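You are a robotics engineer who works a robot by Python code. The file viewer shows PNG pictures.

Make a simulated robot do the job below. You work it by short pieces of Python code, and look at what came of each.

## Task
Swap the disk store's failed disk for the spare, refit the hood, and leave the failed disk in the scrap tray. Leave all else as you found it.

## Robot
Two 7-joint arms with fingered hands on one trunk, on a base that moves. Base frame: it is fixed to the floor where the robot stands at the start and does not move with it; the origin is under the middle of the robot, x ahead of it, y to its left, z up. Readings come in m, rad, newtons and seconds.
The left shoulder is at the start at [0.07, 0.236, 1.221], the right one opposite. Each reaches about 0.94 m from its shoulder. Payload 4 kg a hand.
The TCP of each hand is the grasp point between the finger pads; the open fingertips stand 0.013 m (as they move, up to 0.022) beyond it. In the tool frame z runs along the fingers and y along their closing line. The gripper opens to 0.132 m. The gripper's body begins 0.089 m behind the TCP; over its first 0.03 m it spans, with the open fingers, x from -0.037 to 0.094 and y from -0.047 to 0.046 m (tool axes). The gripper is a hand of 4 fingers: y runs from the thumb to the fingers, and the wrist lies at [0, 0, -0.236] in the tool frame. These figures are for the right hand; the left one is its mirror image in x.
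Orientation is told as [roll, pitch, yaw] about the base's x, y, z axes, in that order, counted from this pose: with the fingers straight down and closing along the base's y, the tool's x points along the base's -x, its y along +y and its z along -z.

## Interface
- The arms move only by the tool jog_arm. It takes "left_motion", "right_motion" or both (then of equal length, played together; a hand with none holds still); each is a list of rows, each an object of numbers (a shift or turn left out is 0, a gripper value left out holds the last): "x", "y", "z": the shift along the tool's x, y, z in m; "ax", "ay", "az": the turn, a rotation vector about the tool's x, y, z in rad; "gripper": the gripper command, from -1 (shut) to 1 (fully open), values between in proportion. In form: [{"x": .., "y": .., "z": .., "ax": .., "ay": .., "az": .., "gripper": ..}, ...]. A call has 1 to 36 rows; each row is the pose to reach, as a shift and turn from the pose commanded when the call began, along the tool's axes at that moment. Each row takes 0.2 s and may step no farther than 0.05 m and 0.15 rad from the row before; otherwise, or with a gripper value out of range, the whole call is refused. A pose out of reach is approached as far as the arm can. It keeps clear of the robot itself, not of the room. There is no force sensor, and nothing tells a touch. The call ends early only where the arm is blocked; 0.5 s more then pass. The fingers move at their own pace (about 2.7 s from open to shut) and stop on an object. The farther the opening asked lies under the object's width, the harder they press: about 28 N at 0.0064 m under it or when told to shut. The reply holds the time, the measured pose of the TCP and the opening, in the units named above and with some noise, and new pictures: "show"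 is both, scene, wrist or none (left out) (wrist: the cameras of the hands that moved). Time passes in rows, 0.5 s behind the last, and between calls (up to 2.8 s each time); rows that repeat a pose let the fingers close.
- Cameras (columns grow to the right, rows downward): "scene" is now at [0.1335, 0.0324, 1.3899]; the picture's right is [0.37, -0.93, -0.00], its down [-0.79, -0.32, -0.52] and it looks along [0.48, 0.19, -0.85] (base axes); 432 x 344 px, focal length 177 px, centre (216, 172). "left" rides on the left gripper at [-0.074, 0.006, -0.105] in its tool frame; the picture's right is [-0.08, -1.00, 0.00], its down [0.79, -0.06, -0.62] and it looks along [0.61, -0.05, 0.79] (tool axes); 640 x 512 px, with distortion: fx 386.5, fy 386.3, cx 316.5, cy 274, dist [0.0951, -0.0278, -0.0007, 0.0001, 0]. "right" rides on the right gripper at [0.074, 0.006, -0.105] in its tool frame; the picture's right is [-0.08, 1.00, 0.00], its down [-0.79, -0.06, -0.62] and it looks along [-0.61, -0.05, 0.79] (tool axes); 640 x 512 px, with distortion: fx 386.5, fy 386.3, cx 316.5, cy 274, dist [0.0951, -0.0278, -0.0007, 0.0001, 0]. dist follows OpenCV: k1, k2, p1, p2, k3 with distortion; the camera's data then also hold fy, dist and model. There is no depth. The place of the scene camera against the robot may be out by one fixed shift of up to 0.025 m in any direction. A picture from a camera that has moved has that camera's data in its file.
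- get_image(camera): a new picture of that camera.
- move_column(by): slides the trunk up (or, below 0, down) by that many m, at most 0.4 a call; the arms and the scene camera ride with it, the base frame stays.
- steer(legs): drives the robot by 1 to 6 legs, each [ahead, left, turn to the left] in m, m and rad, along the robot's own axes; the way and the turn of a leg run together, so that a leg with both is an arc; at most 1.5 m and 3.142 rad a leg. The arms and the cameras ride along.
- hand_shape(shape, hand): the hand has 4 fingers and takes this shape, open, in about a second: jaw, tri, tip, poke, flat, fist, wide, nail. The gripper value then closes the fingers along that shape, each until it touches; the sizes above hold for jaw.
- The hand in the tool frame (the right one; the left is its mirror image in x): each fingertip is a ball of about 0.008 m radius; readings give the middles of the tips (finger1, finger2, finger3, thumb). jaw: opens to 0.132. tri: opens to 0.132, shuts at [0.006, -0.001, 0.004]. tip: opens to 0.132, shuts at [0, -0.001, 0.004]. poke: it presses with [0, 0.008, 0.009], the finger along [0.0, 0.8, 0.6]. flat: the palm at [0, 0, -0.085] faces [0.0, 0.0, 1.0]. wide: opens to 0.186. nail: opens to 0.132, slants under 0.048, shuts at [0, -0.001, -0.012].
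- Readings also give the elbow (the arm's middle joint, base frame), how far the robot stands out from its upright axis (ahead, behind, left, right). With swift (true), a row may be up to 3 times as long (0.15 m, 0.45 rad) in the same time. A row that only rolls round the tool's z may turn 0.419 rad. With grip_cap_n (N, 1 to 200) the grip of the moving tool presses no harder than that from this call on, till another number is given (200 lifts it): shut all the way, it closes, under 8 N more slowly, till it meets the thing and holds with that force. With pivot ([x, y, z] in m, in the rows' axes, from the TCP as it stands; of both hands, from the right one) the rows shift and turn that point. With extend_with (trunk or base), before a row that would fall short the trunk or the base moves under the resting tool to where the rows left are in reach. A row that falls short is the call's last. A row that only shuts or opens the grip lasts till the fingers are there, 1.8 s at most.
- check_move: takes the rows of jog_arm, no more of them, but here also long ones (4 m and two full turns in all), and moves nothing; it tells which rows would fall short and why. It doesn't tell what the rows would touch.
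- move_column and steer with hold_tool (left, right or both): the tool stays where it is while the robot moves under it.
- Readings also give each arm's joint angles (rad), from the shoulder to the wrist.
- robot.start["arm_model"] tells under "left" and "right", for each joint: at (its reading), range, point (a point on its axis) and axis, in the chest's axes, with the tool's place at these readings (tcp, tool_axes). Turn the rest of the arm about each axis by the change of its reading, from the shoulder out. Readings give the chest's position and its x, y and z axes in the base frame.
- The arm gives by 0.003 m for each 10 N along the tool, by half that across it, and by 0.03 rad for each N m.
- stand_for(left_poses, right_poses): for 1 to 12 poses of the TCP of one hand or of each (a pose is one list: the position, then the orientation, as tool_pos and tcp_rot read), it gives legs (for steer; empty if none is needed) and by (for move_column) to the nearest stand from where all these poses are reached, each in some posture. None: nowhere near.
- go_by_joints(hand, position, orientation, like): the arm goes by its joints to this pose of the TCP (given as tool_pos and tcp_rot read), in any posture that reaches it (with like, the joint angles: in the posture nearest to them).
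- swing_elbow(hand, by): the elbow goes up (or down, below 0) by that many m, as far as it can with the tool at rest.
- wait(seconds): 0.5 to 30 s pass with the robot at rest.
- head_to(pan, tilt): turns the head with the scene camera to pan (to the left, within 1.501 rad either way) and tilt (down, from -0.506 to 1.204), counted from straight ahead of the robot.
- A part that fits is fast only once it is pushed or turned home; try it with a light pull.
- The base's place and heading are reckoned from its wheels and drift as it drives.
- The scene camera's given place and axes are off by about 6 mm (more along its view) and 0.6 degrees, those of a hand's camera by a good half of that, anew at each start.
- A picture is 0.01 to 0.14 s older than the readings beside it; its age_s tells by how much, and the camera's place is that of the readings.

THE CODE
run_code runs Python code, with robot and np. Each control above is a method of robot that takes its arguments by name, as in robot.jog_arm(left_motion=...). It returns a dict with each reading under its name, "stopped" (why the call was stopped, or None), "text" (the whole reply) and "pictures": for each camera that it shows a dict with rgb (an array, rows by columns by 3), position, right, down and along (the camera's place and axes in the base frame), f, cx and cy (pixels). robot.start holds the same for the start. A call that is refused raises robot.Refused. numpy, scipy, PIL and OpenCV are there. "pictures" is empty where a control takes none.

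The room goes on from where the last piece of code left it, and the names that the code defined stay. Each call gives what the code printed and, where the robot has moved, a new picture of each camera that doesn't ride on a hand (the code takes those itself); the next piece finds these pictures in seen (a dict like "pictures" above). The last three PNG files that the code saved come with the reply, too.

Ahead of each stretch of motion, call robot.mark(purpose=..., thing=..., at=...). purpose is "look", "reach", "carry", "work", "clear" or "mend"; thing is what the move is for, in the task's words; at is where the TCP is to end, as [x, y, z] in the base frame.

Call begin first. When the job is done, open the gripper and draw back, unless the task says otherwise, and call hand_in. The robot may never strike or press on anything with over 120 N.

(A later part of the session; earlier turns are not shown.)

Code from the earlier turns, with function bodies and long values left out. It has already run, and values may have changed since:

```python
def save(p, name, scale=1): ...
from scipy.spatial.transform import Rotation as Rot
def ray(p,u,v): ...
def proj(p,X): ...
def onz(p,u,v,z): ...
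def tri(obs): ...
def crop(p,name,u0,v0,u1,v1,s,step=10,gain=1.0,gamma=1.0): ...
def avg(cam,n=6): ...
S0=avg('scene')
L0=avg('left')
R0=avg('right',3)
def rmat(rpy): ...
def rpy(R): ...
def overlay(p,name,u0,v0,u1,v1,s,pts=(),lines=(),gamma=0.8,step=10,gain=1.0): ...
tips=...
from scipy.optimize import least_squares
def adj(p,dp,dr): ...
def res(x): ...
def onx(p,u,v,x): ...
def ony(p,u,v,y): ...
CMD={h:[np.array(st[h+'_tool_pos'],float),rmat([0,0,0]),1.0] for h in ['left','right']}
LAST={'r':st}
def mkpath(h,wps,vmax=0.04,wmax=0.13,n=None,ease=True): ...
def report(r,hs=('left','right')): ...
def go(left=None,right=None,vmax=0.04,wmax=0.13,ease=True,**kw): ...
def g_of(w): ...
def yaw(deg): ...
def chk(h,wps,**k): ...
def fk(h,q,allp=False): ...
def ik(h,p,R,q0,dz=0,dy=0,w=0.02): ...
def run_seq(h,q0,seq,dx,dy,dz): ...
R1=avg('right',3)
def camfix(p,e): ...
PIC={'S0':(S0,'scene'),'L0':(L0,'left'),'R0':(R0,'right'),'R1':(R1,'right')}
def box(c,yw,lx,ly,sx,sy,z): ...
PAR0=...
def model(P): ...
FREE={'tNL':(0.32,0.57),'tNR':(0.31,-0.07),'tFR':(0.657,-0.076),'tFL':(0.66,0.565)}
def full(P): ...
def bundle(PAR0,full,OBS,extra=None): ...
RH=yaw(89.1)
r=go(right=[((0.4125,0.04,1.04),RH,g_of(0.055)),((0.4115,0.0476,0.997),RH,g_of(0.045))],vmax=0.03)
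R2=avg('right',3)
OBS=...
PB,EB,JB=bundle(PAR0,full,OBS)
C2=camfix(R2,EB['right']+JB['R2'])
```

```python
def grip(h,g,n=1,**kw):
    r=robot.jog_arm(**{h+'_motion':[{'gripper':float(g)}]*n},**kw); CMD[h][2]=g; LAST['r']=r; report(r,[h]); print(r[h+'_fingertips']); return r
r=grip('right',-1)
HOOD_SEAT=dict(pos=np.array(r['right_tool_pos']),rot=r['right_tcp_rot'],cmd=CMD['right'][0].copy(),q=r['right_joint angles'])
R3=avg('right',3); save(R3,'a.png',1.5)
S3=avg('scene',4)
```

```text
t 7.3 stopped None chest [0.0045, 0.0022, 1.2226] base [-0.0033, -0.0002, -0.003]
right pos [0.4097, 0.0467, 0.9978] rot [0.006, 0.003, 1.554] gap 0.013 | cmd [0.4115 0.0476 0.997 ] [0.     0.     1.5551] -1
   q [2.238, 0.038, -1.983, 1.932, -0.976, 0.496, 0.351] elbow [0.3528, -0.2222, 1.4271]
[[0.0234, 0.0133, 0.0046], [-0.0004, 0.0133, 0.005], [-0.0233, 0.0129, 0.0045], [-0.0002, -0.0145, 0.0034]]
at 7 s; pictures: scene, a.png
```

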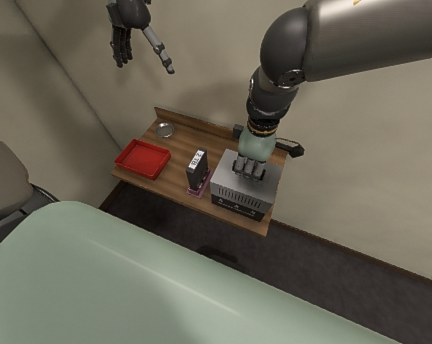

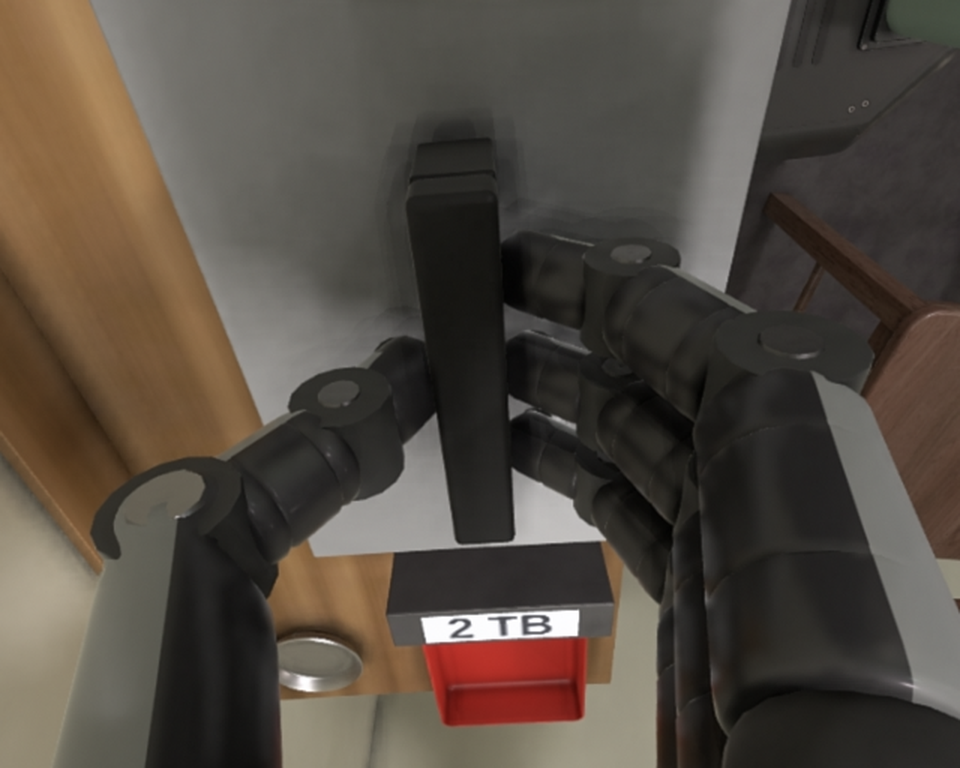

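```python
def lin(h,offs,**kw):
    """rows of base-frame offsets from commanded pose"""
    p0,R0_,g=CMD[h]; rows=[]
    for o in offs:
        d=R0_.T@np.array(o,float); rows.append(dict(x=float(d[0]),y=float(d[1]),z=float(d[2])))
    r=robot.jog_arm(**{h+'_motion':rows},**kw); CMD[h][0]=p0+np.array(offs[-1],float); LAST['r']=r; report(r,[h])
    if r['stopped']: print(r['text'])
    return r
robot.mark(purpose='carry',thing='hood',at=[0.4115,0.0476,1.107])
r=lin('right',[(0,0,z) for z in [0.003,0.008,0.016,0.028,0.045,0.065,0.085,0.1,0.11]])
R4=avg('right',3); save(R4,'a.png',1.5)
S4=avg('scene',6); crop(S4,'b.png',175,110,305,240,9,gamma=0.7)
L4=avg('left',3); crop(L4,'c.png',400,100,640,340,4,20,gamma=0.8)
```

```text
t 9.7 stopped None chest [0.0035, 0.002, 1.2202] base [-0.0033, -0.0002, -0.003]
right pos [0.4106, 0.0474, 1.1069] rot [0.004, 0.003, 1.554] gap 0.013 | cmd [0.4115 0.0476 1.107 ] [0.     0.     1.5551] -1
   q [2.428, 0.084, -1.888, 1.85, -1.077, 0.754, 0.267] elbow [0.3091, -0.2378, 1.4771]
at 10 s; pictures: scene, a.png, b.png, c.png
```

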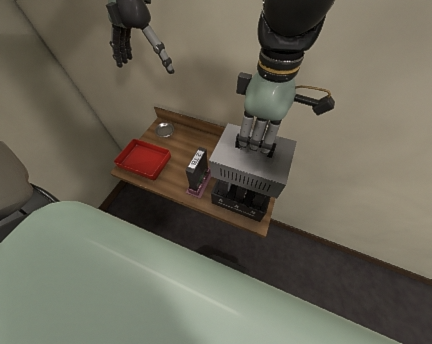

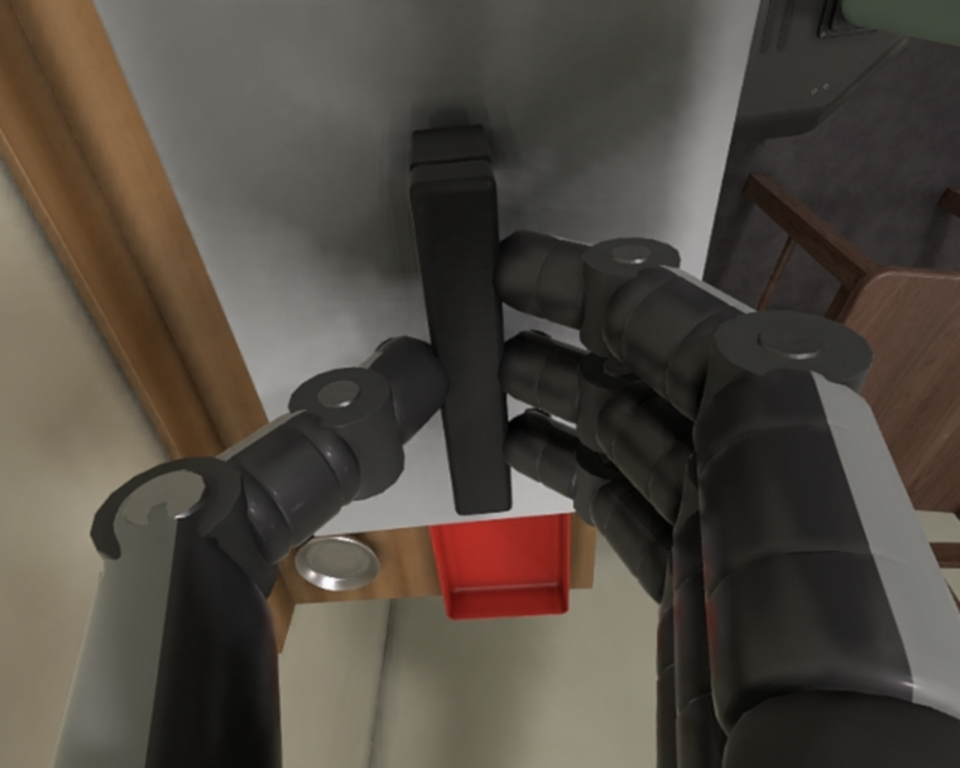

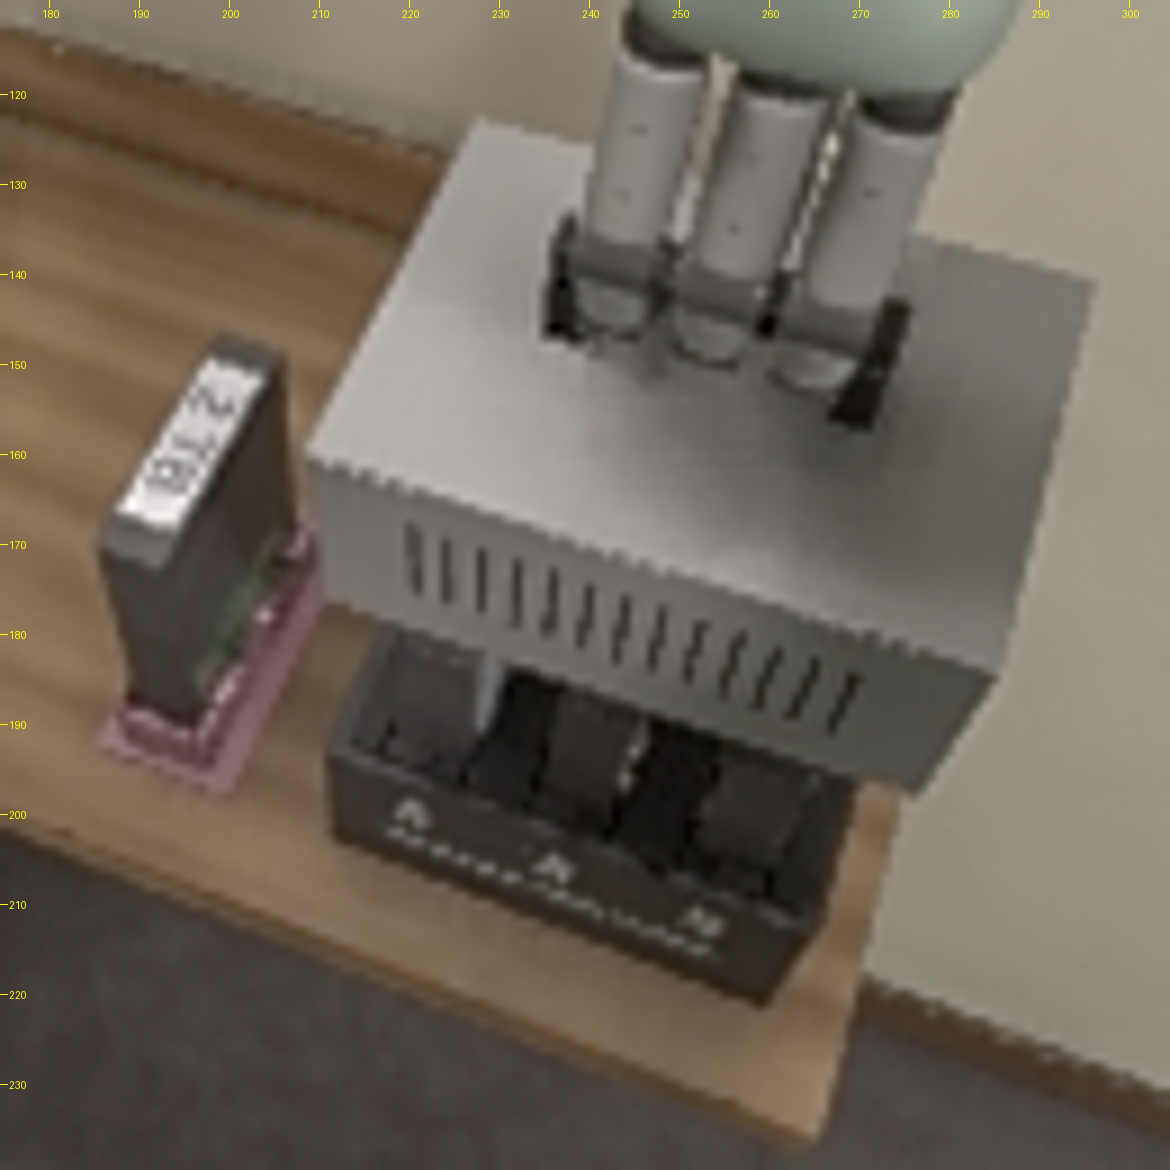

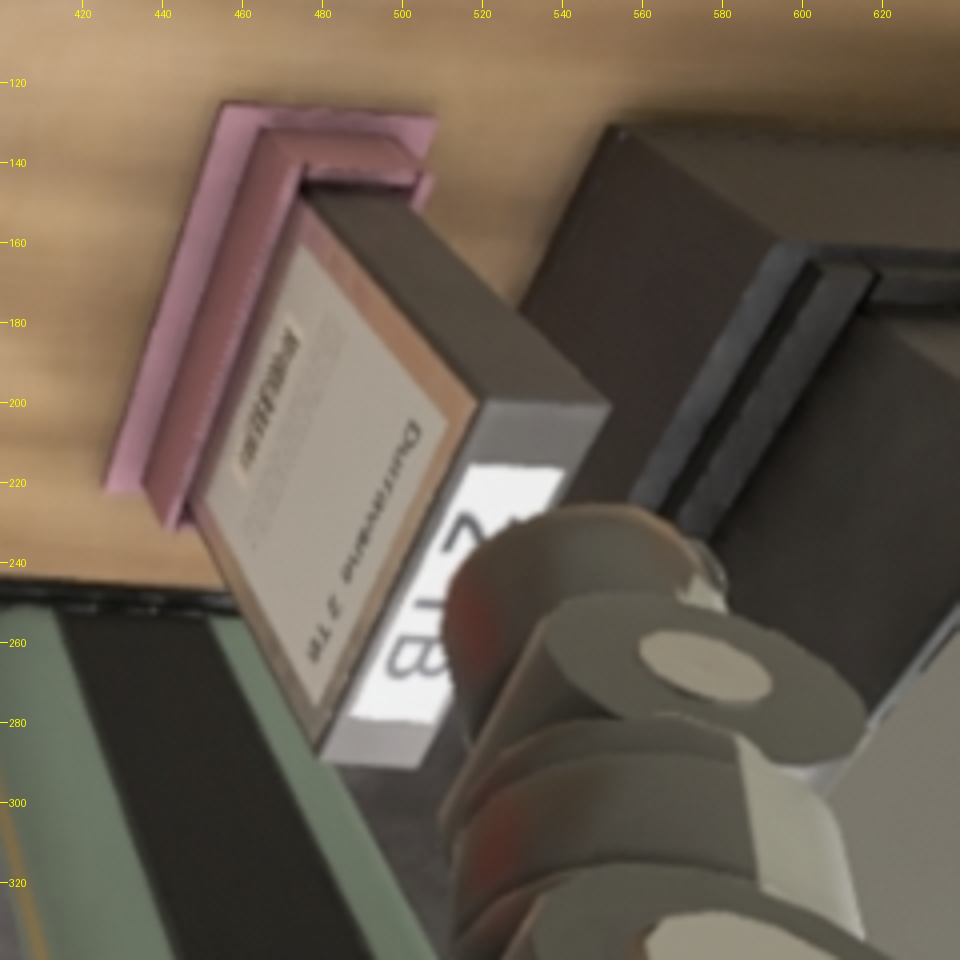

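```python
crop(R3,'a.png',240,70,400,380,4,20,gain=2.0,gamma=.7)
crop(R4,'b.png',240,70,400,380,4,20,gain=2.0,gamma=.7)
r=robot.get_image(camera='right'); print(r['text']); print(LAST['r']['right_fingertips'])
```

```text
taken
[[0.0234, 0.0133, 0.0046], [-0.0004, 0.0133, 0.005], [-0.0233, 0.0129, 0.0045], [-0.0002, -0.0145, 0.0034]]
at 10 s; pictures: a.png, b.png
```

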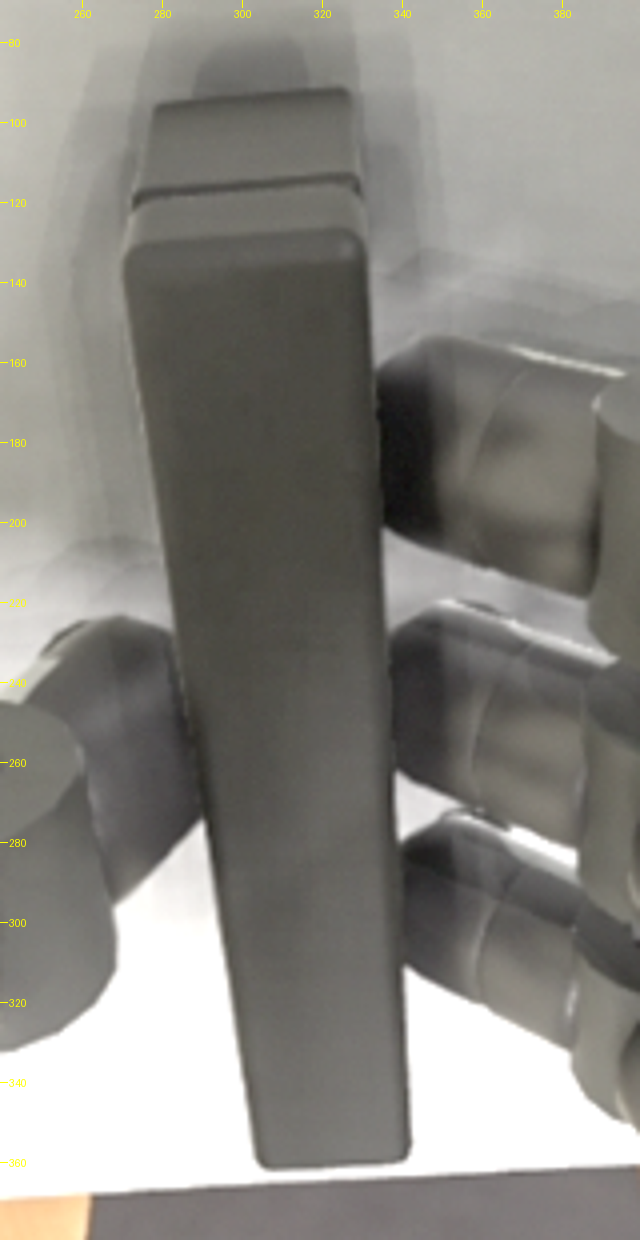

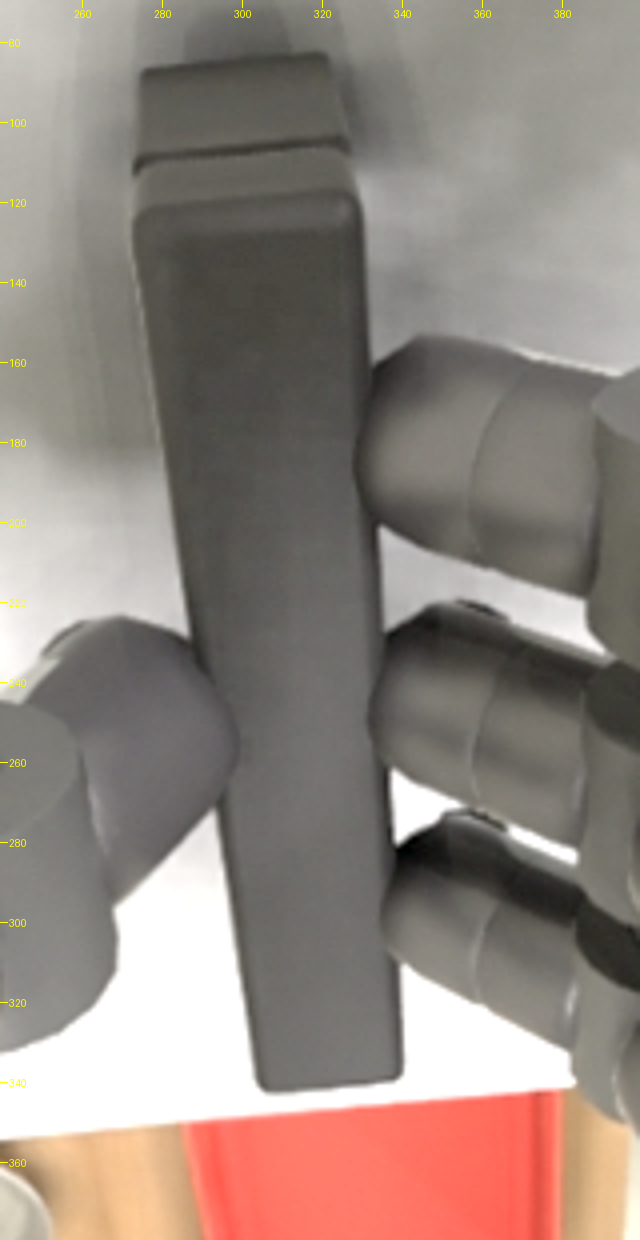

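```python
def edge_pts(p,a,b,n=20,w=5,chan=None):
    """subpixel edge points near the pixel segment a-b"""
    from scipy.ndimage import map_coordinates, gaussian_filter
    img=gaussian_filter(p['rgb'].astype(float),(0.7,0.7,0))
    a=np.array(a,float);b=np.array(b,float); t=(b-a)/np.linalg.norm(b-a); nr=np.array([-t[1],t[0]]); out=[]
    ss=np.arange(-w,w+.01,0.25)
    for k in np.linspace(0,1,n):
        c=a+(b-a)*k; prof=0
        for dt in (-1,0,1):
            q=c+dt*t+ss[:,None]*nr
            prof=prof+np.stack([map_coordinates(img[...,ch],[q[:,1],q[:,0]],order=1,mode='nearest') for ch in range(3)],1)
        g=np.linalg.norm(np.gradient(prof,axis=0),axis=1); i=g.argmax()
        m=(np.abs(ss-ss[i])<=1.5); wgt=np.maximum(g[m]-0.5*g[i],0)
        out.append(c+nr*(ss[m]*wgt).sum()/wgt.sum())
    return np.array(out)
def line_res(cam,A,B,uv):
    """pixel-like distance of pixels uv from 3D line AB"""
    o=np.array(cam['position']); n=np.cross(A-o,B-o); n/=np.linalg.norm(n)
    return np.array([ray(cam,u,v)[1]@n for u,v in uv])*cam['f']
LX,LY,HH,HB=0.1288,0.1816,0.036,0.0816
def hood_pts(c,R):
    M={}
    for n,(sx,sy) in dict(NR=(-1,-1),NL=(-1,1),FR=(1,-1),FL=(1,1)).items():
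        M['bar'+n]=c+R@[sx*0.0077,sy*0.045,0]; M['foot'+n]=c+R@[sx*0.0077,sy*0.045,-HH]
        M['hood'+n]=c+R@[sx*LX/2,sy*LY/2,-HH]; M['hoodb'+n]=c+R@[sx*LX/2,sy*LY/2,-HH-HB]
    return M
def fit_hood(cam,ptsobs,edges,extra=(),c0=None):
    E=[(a,b,edge_pts(cam,p,q,12,6)) for a,b,p,q in edges]
    def f(x):
        M=hood_pts(x[:3],Rot.from_rotvec(x[3:]).as_matrix()); r=[]
        for n,u,v in ptsobs: r+=list(proj(cam,M[n])[0]-[u,v])
        for a,b,uv in E: r+=list(line_res(cam,M[a],M[b],uv)*0.6)
        for c2,n,u,v in extra: r+=list((proj(c2,M[n])[0]-[u,v])*1.0)
        return r
    s=least_squares(f,np.r_[c0,0,0,0],loss='soft_l1'); print('hood bar top',s.x[:3],'rot deg',np.degrees(s.x[3:]),'rms',np.std(s.fun)); return s.x
C3=camfix(R3,EB['right']); C4=camfix(R4,EB['right']); CS4=camfix(S4,EB['scene'])
x3=fit_hood(C3,[('barFR',270,130),('barNR',331.5,126),('barFL',304,362),('barNL',343,360),('footFR',278,95),('footNR',327,91)],
  [('hoodFR','hoodFL',(66,10),(155,235)),('hoodNR','hoodNL',(525,10),(491,160)),('hoodFL','hoodNL',(215,370),(290,367)),('hoodFL','hoodNL',(352,363),(395,361))],c0=[0.41,0.047,1.0])
x4=fit_hood(C4,[('barFR',272,120.5),('barNR',330,116.5),('barFL',304,343),('barNL',341,340),('footFR',274.5,86),('footNR',321.5,82)],
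  [('hoodFR','hoodFL',(68,10),(170,260)),('hoodNR','hoodNL',(504,10),(472,170)),('hoodFL','hoodNL',(225,355),(290,350)),('hoodFL','hoodNL',(345,345),(378,342))],
  [(CS4,'hoodNL',208.5,159.7),(CS4,'hoodNR',285.3,184.5),(CS4,'hoodFR',296.3,141),(CS4,'hoodFL',227.7,122.5),(CS4,'hoodbNR',276.3,198.3)],c0=[0.41,0.047,1.1])
Rn=robot.get_image(camera='right')['pictures']['right']
print(edge_pts(Rn,(225,355),(290,350),4),edge_pts(R4,(225,355),(290,350),4))
```

```text
hood bar top [0.4122 0.0466 1.0004] rot deg [ 0.1666 -0.1749 -1.0091] rms 0.3001546155249665
hood bar top [0.413  0.0474 1.1015] rot deg [-1.502  -2.7342 -1.0384] rms 0.4355481798293258
[[225.3544 359.6078]
 [246.6985 353.7478]
 [268.3215 351.5128]
 [289.9618 349.5035]] [[225.3545 359.6091]
 [246.6993 353.758 ]
 [268.3241 351.5462]
 [289.9627 349.5147]]
at 10 s; pictures: none, as the robot has not moved
```

```python
def retarget(h,xnow,xgoal):
    Rn=Rot.from_rotvec(xnow[3:]).as_matrix(); Rg=Rot.from_rotvec(xgoal[3:]).as_matrix(); D=Rg@Rn.T
    return xgoal[:3]+D@(CMD[h][0]-xnow[:3]), D@CMD[h][1]
xg=x3.copy(); xg[2]+=0.018
p,Rr=retarget('right',x4,xg); print(p,np.degrees(rpy(Rr)))
robot.mark(purpose='mend',thing='hood',at=[float(v) for v in p-[0,0,0.018]])
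r=go(right=[(p,Rr)],vmax=0.022)
R5=avg('right',3); crop(R5,'a.png',240,70,400,380,4,20,gain=2.0,gamma=.7)
S5=avg('scene',6); crop(S5,'b.png',175,110,305,240,9,gamma=0.7)
L5=avg('left',3); crop(L5,'c.png',500,100,640,280,6,20,gamma=0.7)
```

```text
[0.411  0.0466 1.024 ] [ 2.5709 -1.651  89.0988]
rows 5
t 11.2 stopped None chest [0.0037, 0.0019, 1.2199] base [-0.0033, -0.0002, -0.003]
right pos [0.4087, 0.0481, 1.0235] rot [0.044, -0.026, 1.552] gap 0.013 | cmd [0.411  0.0466 1.024 ] [ 0.0449 -0.0288  1.5551] -1
   q [2.264, 0.082, -1.95, 1.913, -0.99, 0.579, 0.319] elbow [0.3466, -0.2343, 1.4354]
at 11 s; pictures: scene, a.png, b.png, c.png
```

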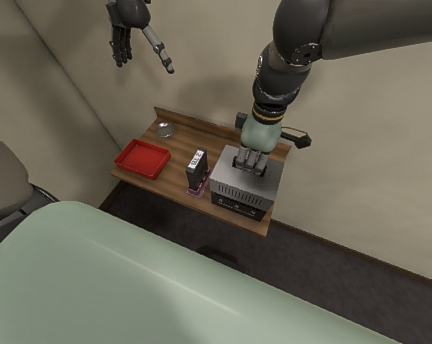

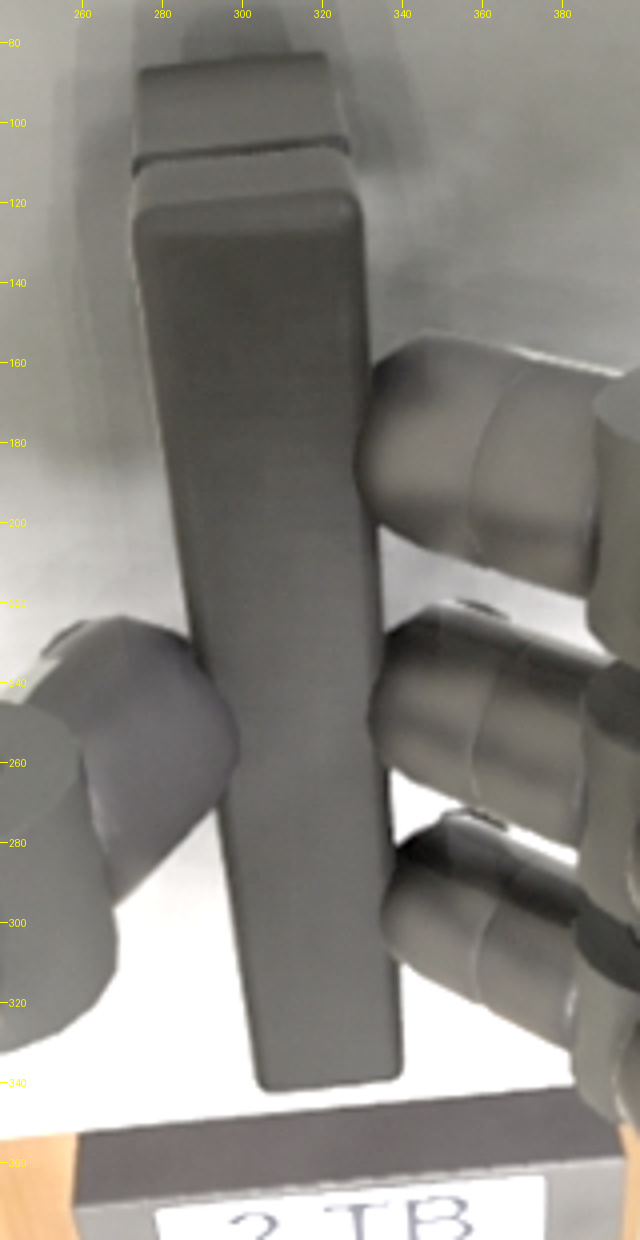

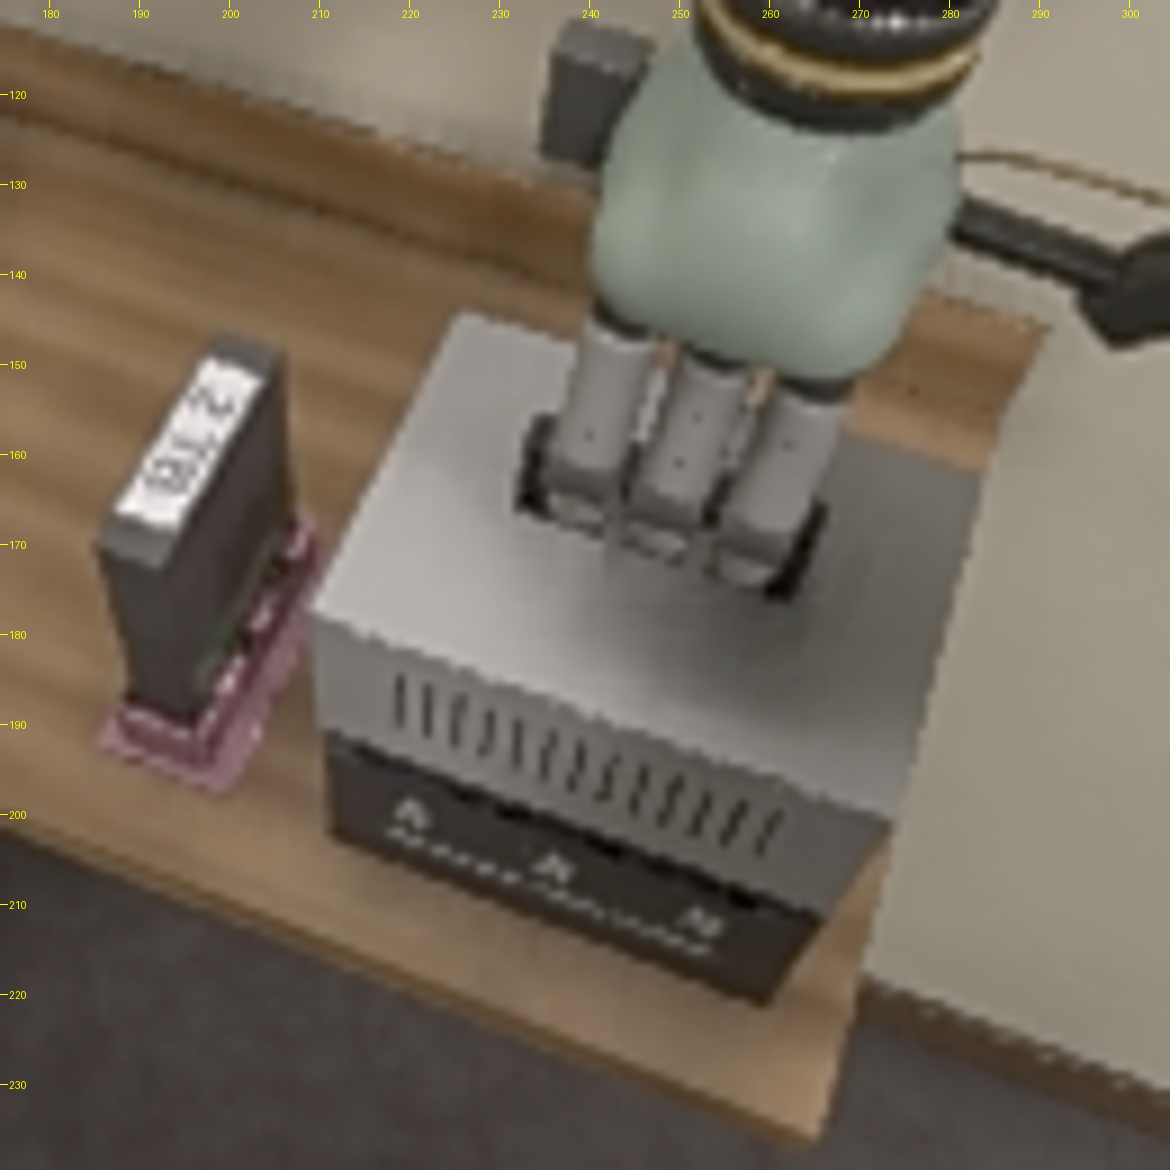

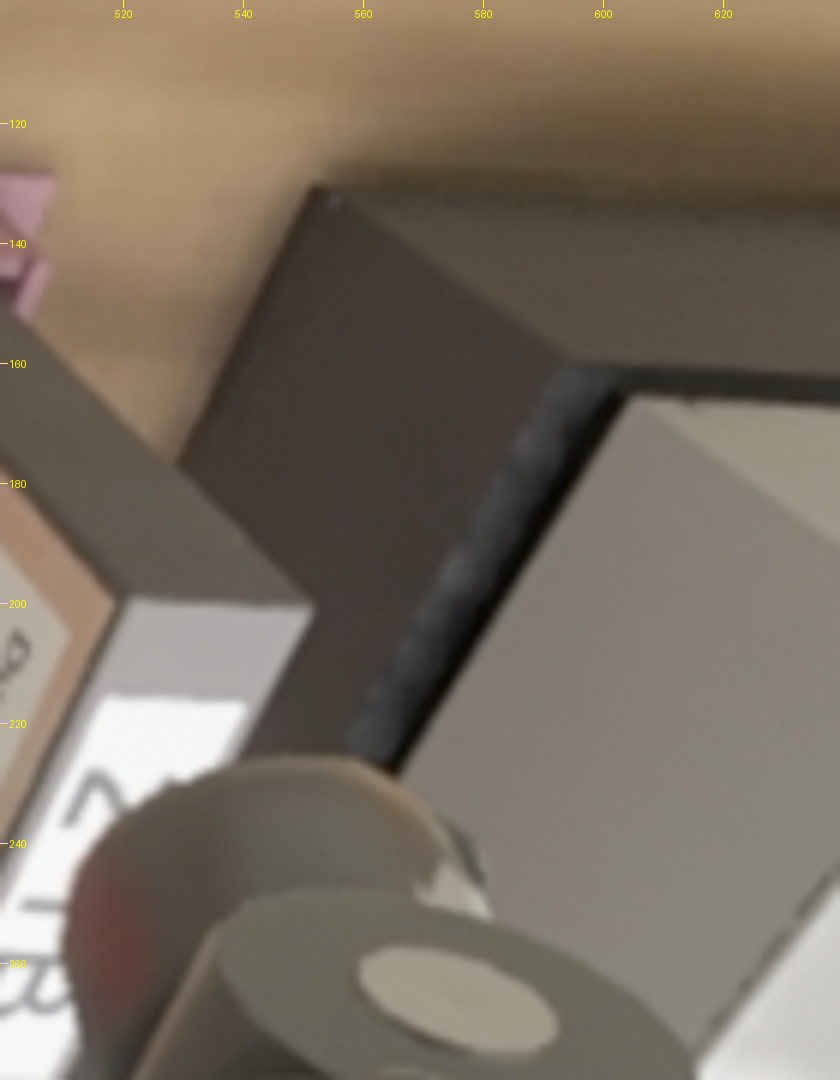

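```python
C5=camfix(R5,EB['right']); CS5=camfix(S5,EB['scene']); CL5=camfix(L5,EB['left']); CL0=camfix(L0,EB['left'])
x5=fit_hood(C5,[('barFR',272,120.5),('barNR',330,116.5),('barFL',304,343),('barNL',341,340),('footFR',274.5,86),('footNR',321.5,82)],
  [('hoodFR','hoodFL',(68,10),(170,260)),('hoodNR','hoodNL',(504,10),(472,170)),('hoodFL','hoodNL',(235,354),(290,350)),('hoodFL','hoodNL',(345,345),(378,342))],
  [(CS5,'hoodNL',209,177.3),(CS5,'hoodNR',273.7,200.7),(CS5,'hoodFR',283.7,162),(CS5,'hoodFL',225.5,144.3)],c0=[0.41,0.047,1.02])
print(x3)
M5=hood_pts(x5[:3],Rot.from_rotvec(x5[3:]).as_matrix()); M3=hood_pts(x3[:3],Rot.from_rotvec(x3[3:]).as_matrix())
for k in ['hoodbFL','hoodbNL','hoodbFR','hoodbNR']: print(k,M5[k]-M3[k])
print(proj(CL5,M5['hoodbFL']),proj(CL0,M3['hoodbFL']))
print('seen',onz(CL5,604.5,165.3,M5['hoodbFL'][2]),onz(CL0,594,159,M3['hoodbFL'][2]))
print(L5['position'],L0['position'],L4['position'])
```

```text
hood bar top [0.4096 0.0475 1.0177] rot deg [-0.057  -0.5962 -1.1397] rms 0.3799264786660749
[ 0.4122  0.0466  1.0004  0.0029 -0.0031 -0.0176]
hoodbFL [-0.0016  0.0003  0.0174]
hoodbNL [-0.0016  0.0006  0.0165]
hoodbFR [-0.002   0.0003  0.0181]
hoodbNR [-0.002   0.0006  0.0172]
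[[604.9265 168.1882]] [[595.4835 159.3773]]
seen [0.4796 0.1387 0.9007] [0.4789 0.1381 0.8833]
[0.6111 0.4095 1.2501] [0.6108 0.4092 1.2502] [0.6112 0.4096 1.25  ]
at 11 s; pictures: none, as the robot has not moved
```

```python
r=lin('right',[(0.0008,-0.0004,-0.005),(0.001,-0.0004,-0.011),(0.001,-0.0004,-0.015),(0.001,-0.0004,-0.017)])
R6=avg('right',3); crop(R6,'a.png',240,70,400,380,4,20,gain=2.0,gamma=.7)
S6=avg('scene',6); crop(S6,'b.png',175,110,305,240,9,gamma=0.7)
L6=avg('left',3); crop(L6,'c.png',500,100,640,280,6,20,gamma=0.7)
```

```text
t 12.3 stopped None chest [0.0036, 0.0019, 1.2199] base [-0.0033, -0.0002, -0.003]
right pos [0.4121, 0.0451, 1.0069] rot [0.046, -0.024, 1.551] gap 0.013 | cmd [0.412  0.0462 1.007 ] [ 0.0449 -0.0288  1.5551] -1
   q [2.232, 0.077, -1.969, 1.916, -0.981, 0.541, 0.318] elbow [0.3494, -0.2347, 1.4255]
at 12 s; pictures: scene, a.png, b.png, c.png
```

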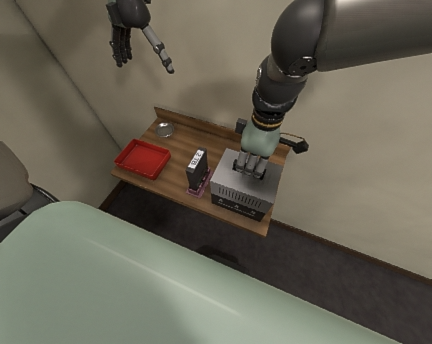

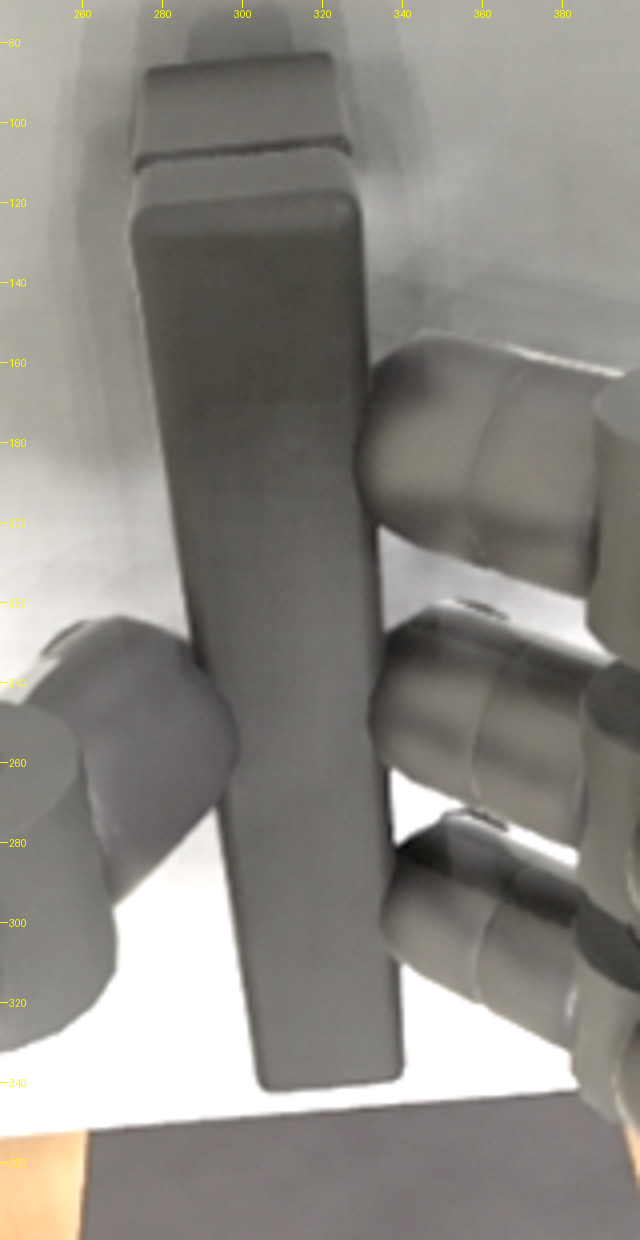

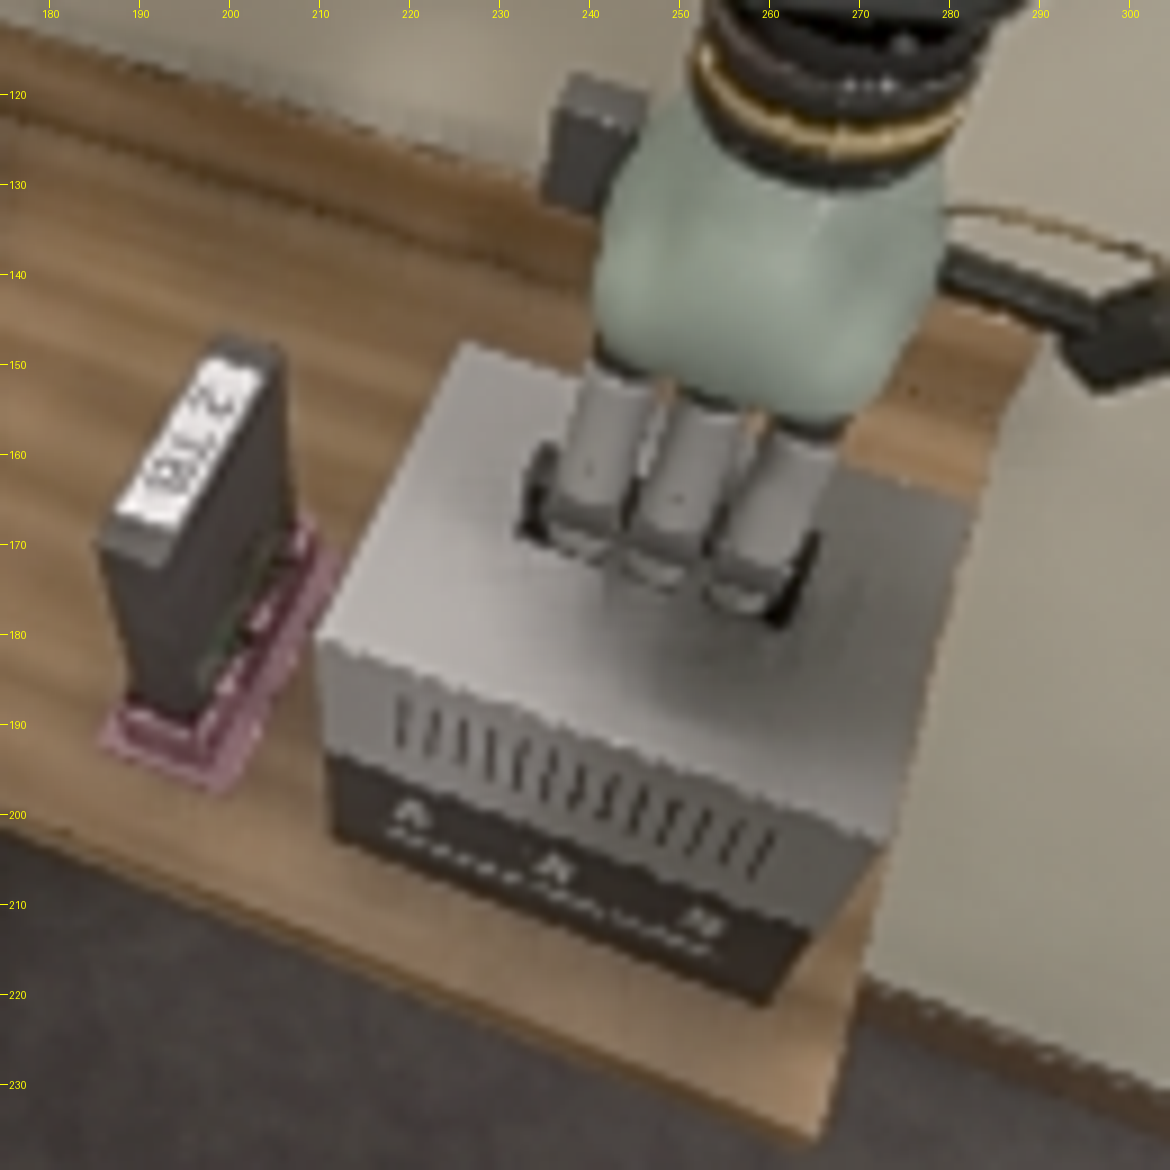

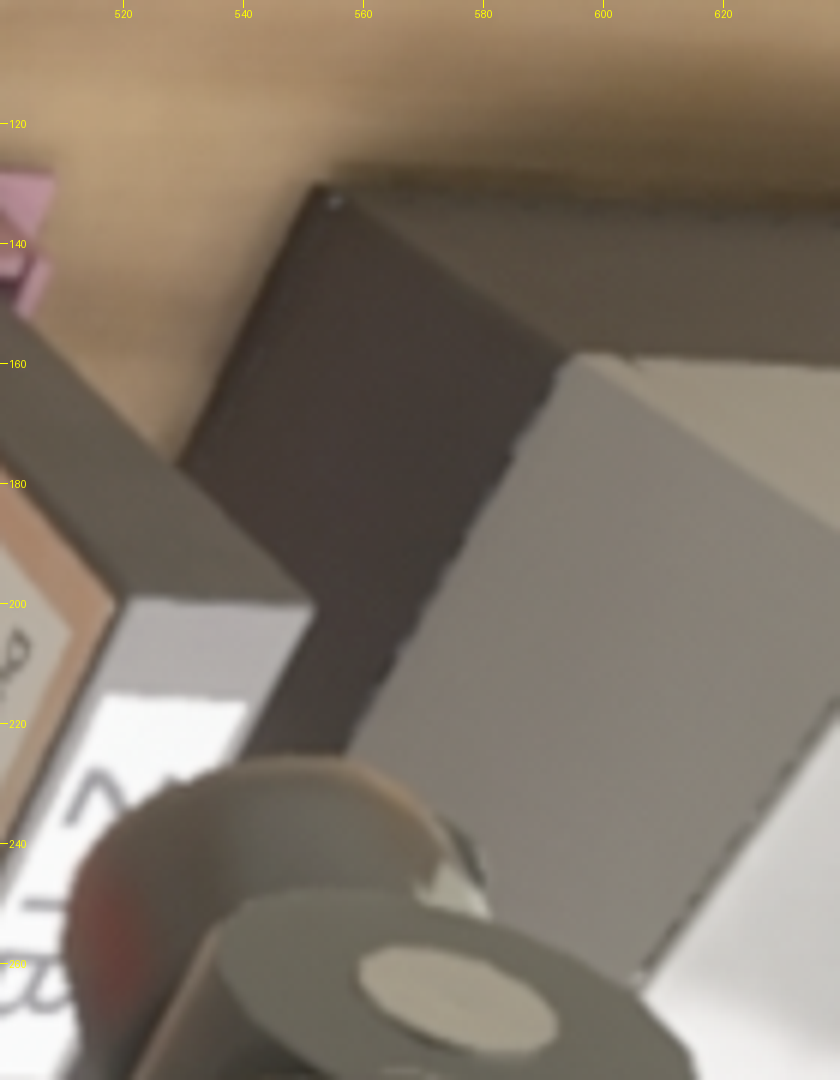

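```python
robot.mark(purpose='mend',thing='hood',at=[0.412,0.047,0.991])
r=grip('right',g_of(0.028))
r=go(right=[((0.412,0.047,0.991),RH)],vmax=0.008)
r=grip('right',-1)
R7=avg('right',3); crop(R7,'a.png',240,70,400,400,3,20,gain=2.0,gamma=.7)
L7=avg('left',3); crop(L7,'c.png',500,100,640,280,5,20,gamma=0.7)
save(R7,'b.png',1.5)
```

```text
t 13.7 stopped None chest [0.0033, 0.0019, 1.2199] base [-0.0033, -0.0002, -0.003]
right pos [0.412, 0.0451, 1.0066] rot [0.044, -0.025, 1.552] gap 0.028 | cmd [0.412  0.0462 1.007 ] [ 0.0449 -0.0288  1.5551] -0.576
   q [2.232, 0.077, -1.967, 1.918, -0.981, 0.538, 0.319] elbow [0.3529, -0.2353, 1.4251]
[[0.023, 0.0223, 0.0047], [-0.0006, 0.0221, 0.0048], [-0.0226, 0.0223, 0.0049], [0.0007, -0.0231, 0.0029]]
rows 3
t 14.6 stopped None chest [0.0034, 0.0022, 1.2199] base [-0.0033, -0.0002, -0.003]
right pos [0.411, 0.0464, 0.9903] rot [0.006, 0.001, 1.553] gap 0.028 | cmd [0.412 0.047 0.991] [0.     0.     1.5551] -0.576
   q [2.22, 0.038, -1.977, 1.929, -0.988, 0.482, 0.346] elbow [0.3554, -0.2199, 1.4215]
t 16.7 stopped None chest [0.0037, 0.002, 1.2199] base [-0.0033, -0.0002, -0.003]
right pos [0.4106, 0.0466, 0.9904] rot [0.004, 0.001, 1.553] gap 0.0053 | cmd [0.412 0.047 0.991] [0.     0.     1.5551] -1
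   q [2.22, 0.04, -1.977, 1.93, -0.988, 0.478, 0.347] elbow [0.3554, -0.2199, 1.4215]
[[0.0231, 0.0042, 0.0024], [0.0001, 0.0089, 0.0043], [-0.0236, 0.0044, 0.0026], [0.0003, -0.003, -0.0009]]
at 17 s; pictures: scene, a.png, c.png, b.png
```

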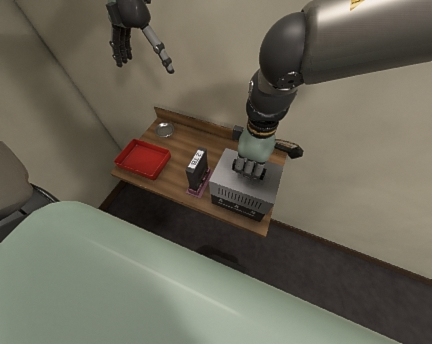

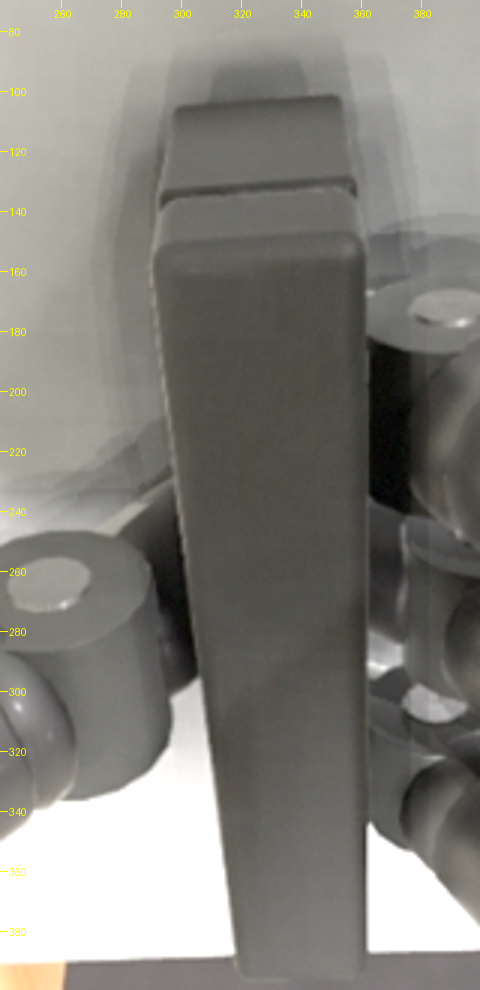

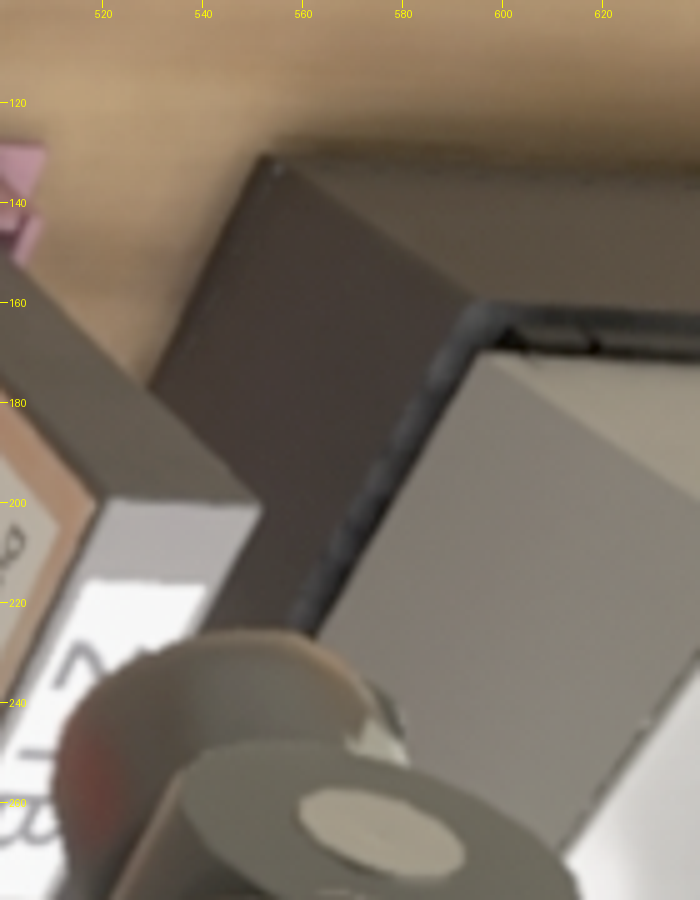

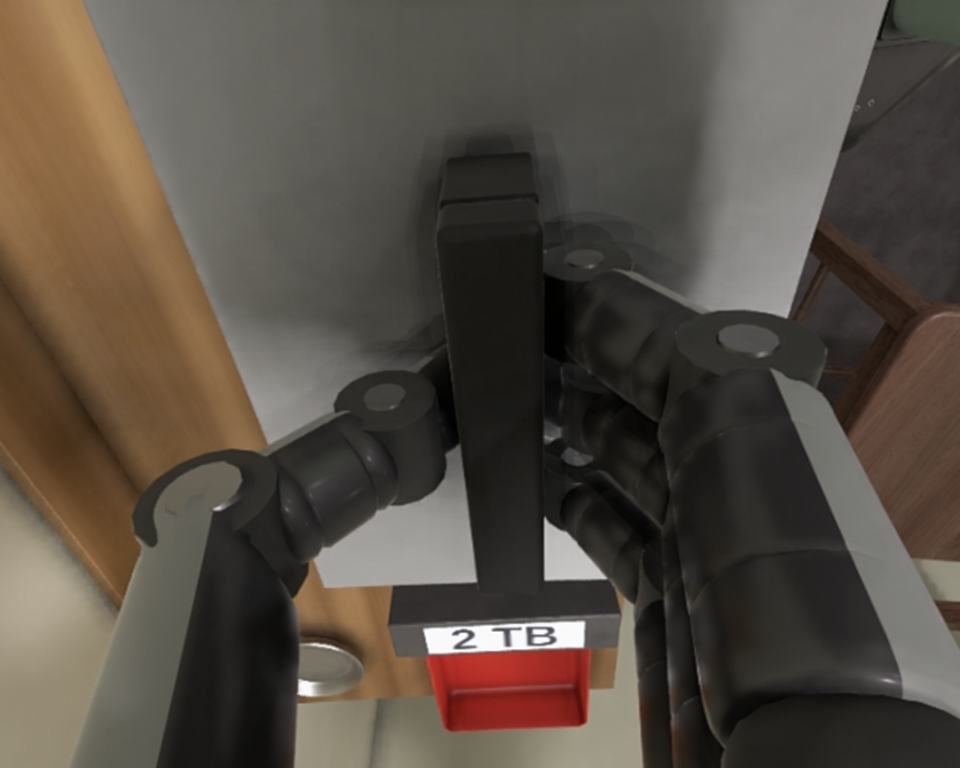

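```python
C7=camfix(R7,EB['right']); CL7=camfix(L7,EB['left'])
x7=fit_hood(C7,[('barFR',289.5,151),('barNR',361.5,146),('barFL',318,397),('barNL',362,395),('footFR',297.5,104),('footNR',353,100)],
  [('hoodFR','hoodFL',(60,10),(165,265)),('hoodNR','hoodNL',(586,10),(532,190)),('hoodFL','hoodNL',(225,390),(305,389)),('hoodFL','hoodNL',(368,387),(398,386))],
  [(CL7,'hoodbFL',594.5,169.5)],c0=[0.41,0.047,1.0])
M7=hood_pts(x7[:3],Rot.from_rotvec(x7[3:]).as_matrix())
for k in ['hoodbFL','hoodbNL','hoodbFR','hoodbNR']: print(k,M7[k]-M3[k])
```

```text
hood bar top [0.408  0.0467 1.0112] rot deg [-0.2359  1.4597 -1.1028] rms 0.40910889944530143
hoodbFL [-0.0075 -0.0008  0.0083]
hoodbNL [-0.0075 -0.0006  0.012 ]
hoodbFR [-0.0078 -0.0008  0.0096]
hoodbNR [-0.0078 -0.0006  0.0133]
at 17 s; pictures: none, as the robot has not moved
```

```python
robot.mark(purpose='carry',thing='hood',at=[0.43,-0.26,1.09])
r=go(right=[((0.417,0.047,1.005),None),((0.417,0.047,1.075),None),((0.418,0.02,1.095),None),((0.43,-0.26,1.09),None)],vmax=0.03)
R8=avg('right',3); save(R8,'a.png',1.5)
S8=avg('scene',8); crop(S8,'b.png',175,135,295,240,11,gamma=0.7)
L8=avg('left',3); crop(L8,'c.png',480,100,640,380,4,20,gamma=0.7)
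print(r['right_fingertips'])
```

```text
rows 14
t 20.7 stopped None chest [0.0046, 0.0003, 1.2204] base [-0.0033, -0.0002, -0.003]
right pos [0.4277, -0.2617, 1.09] rot [0.004, 0.001, 1.553] gap 0.0023 | cmd [ 0.43 -0.26  1.09] [0.     0.     1.5551] -1
   q [2.639, 0.796, -2.318, 2.164, -1.278, 0.621, -0.367] elbow [0.2112, -0.4693, 1.439]
[[0.0229, 0.0044, 0.0026], [0.0001, 0.0089, 0.0043], [-0.0236, 0.0044, 0.0026], [0.0003, -0.0018, -0.0013]]
at 21 s; pictures: scene, a.png, b.png, c.png
```

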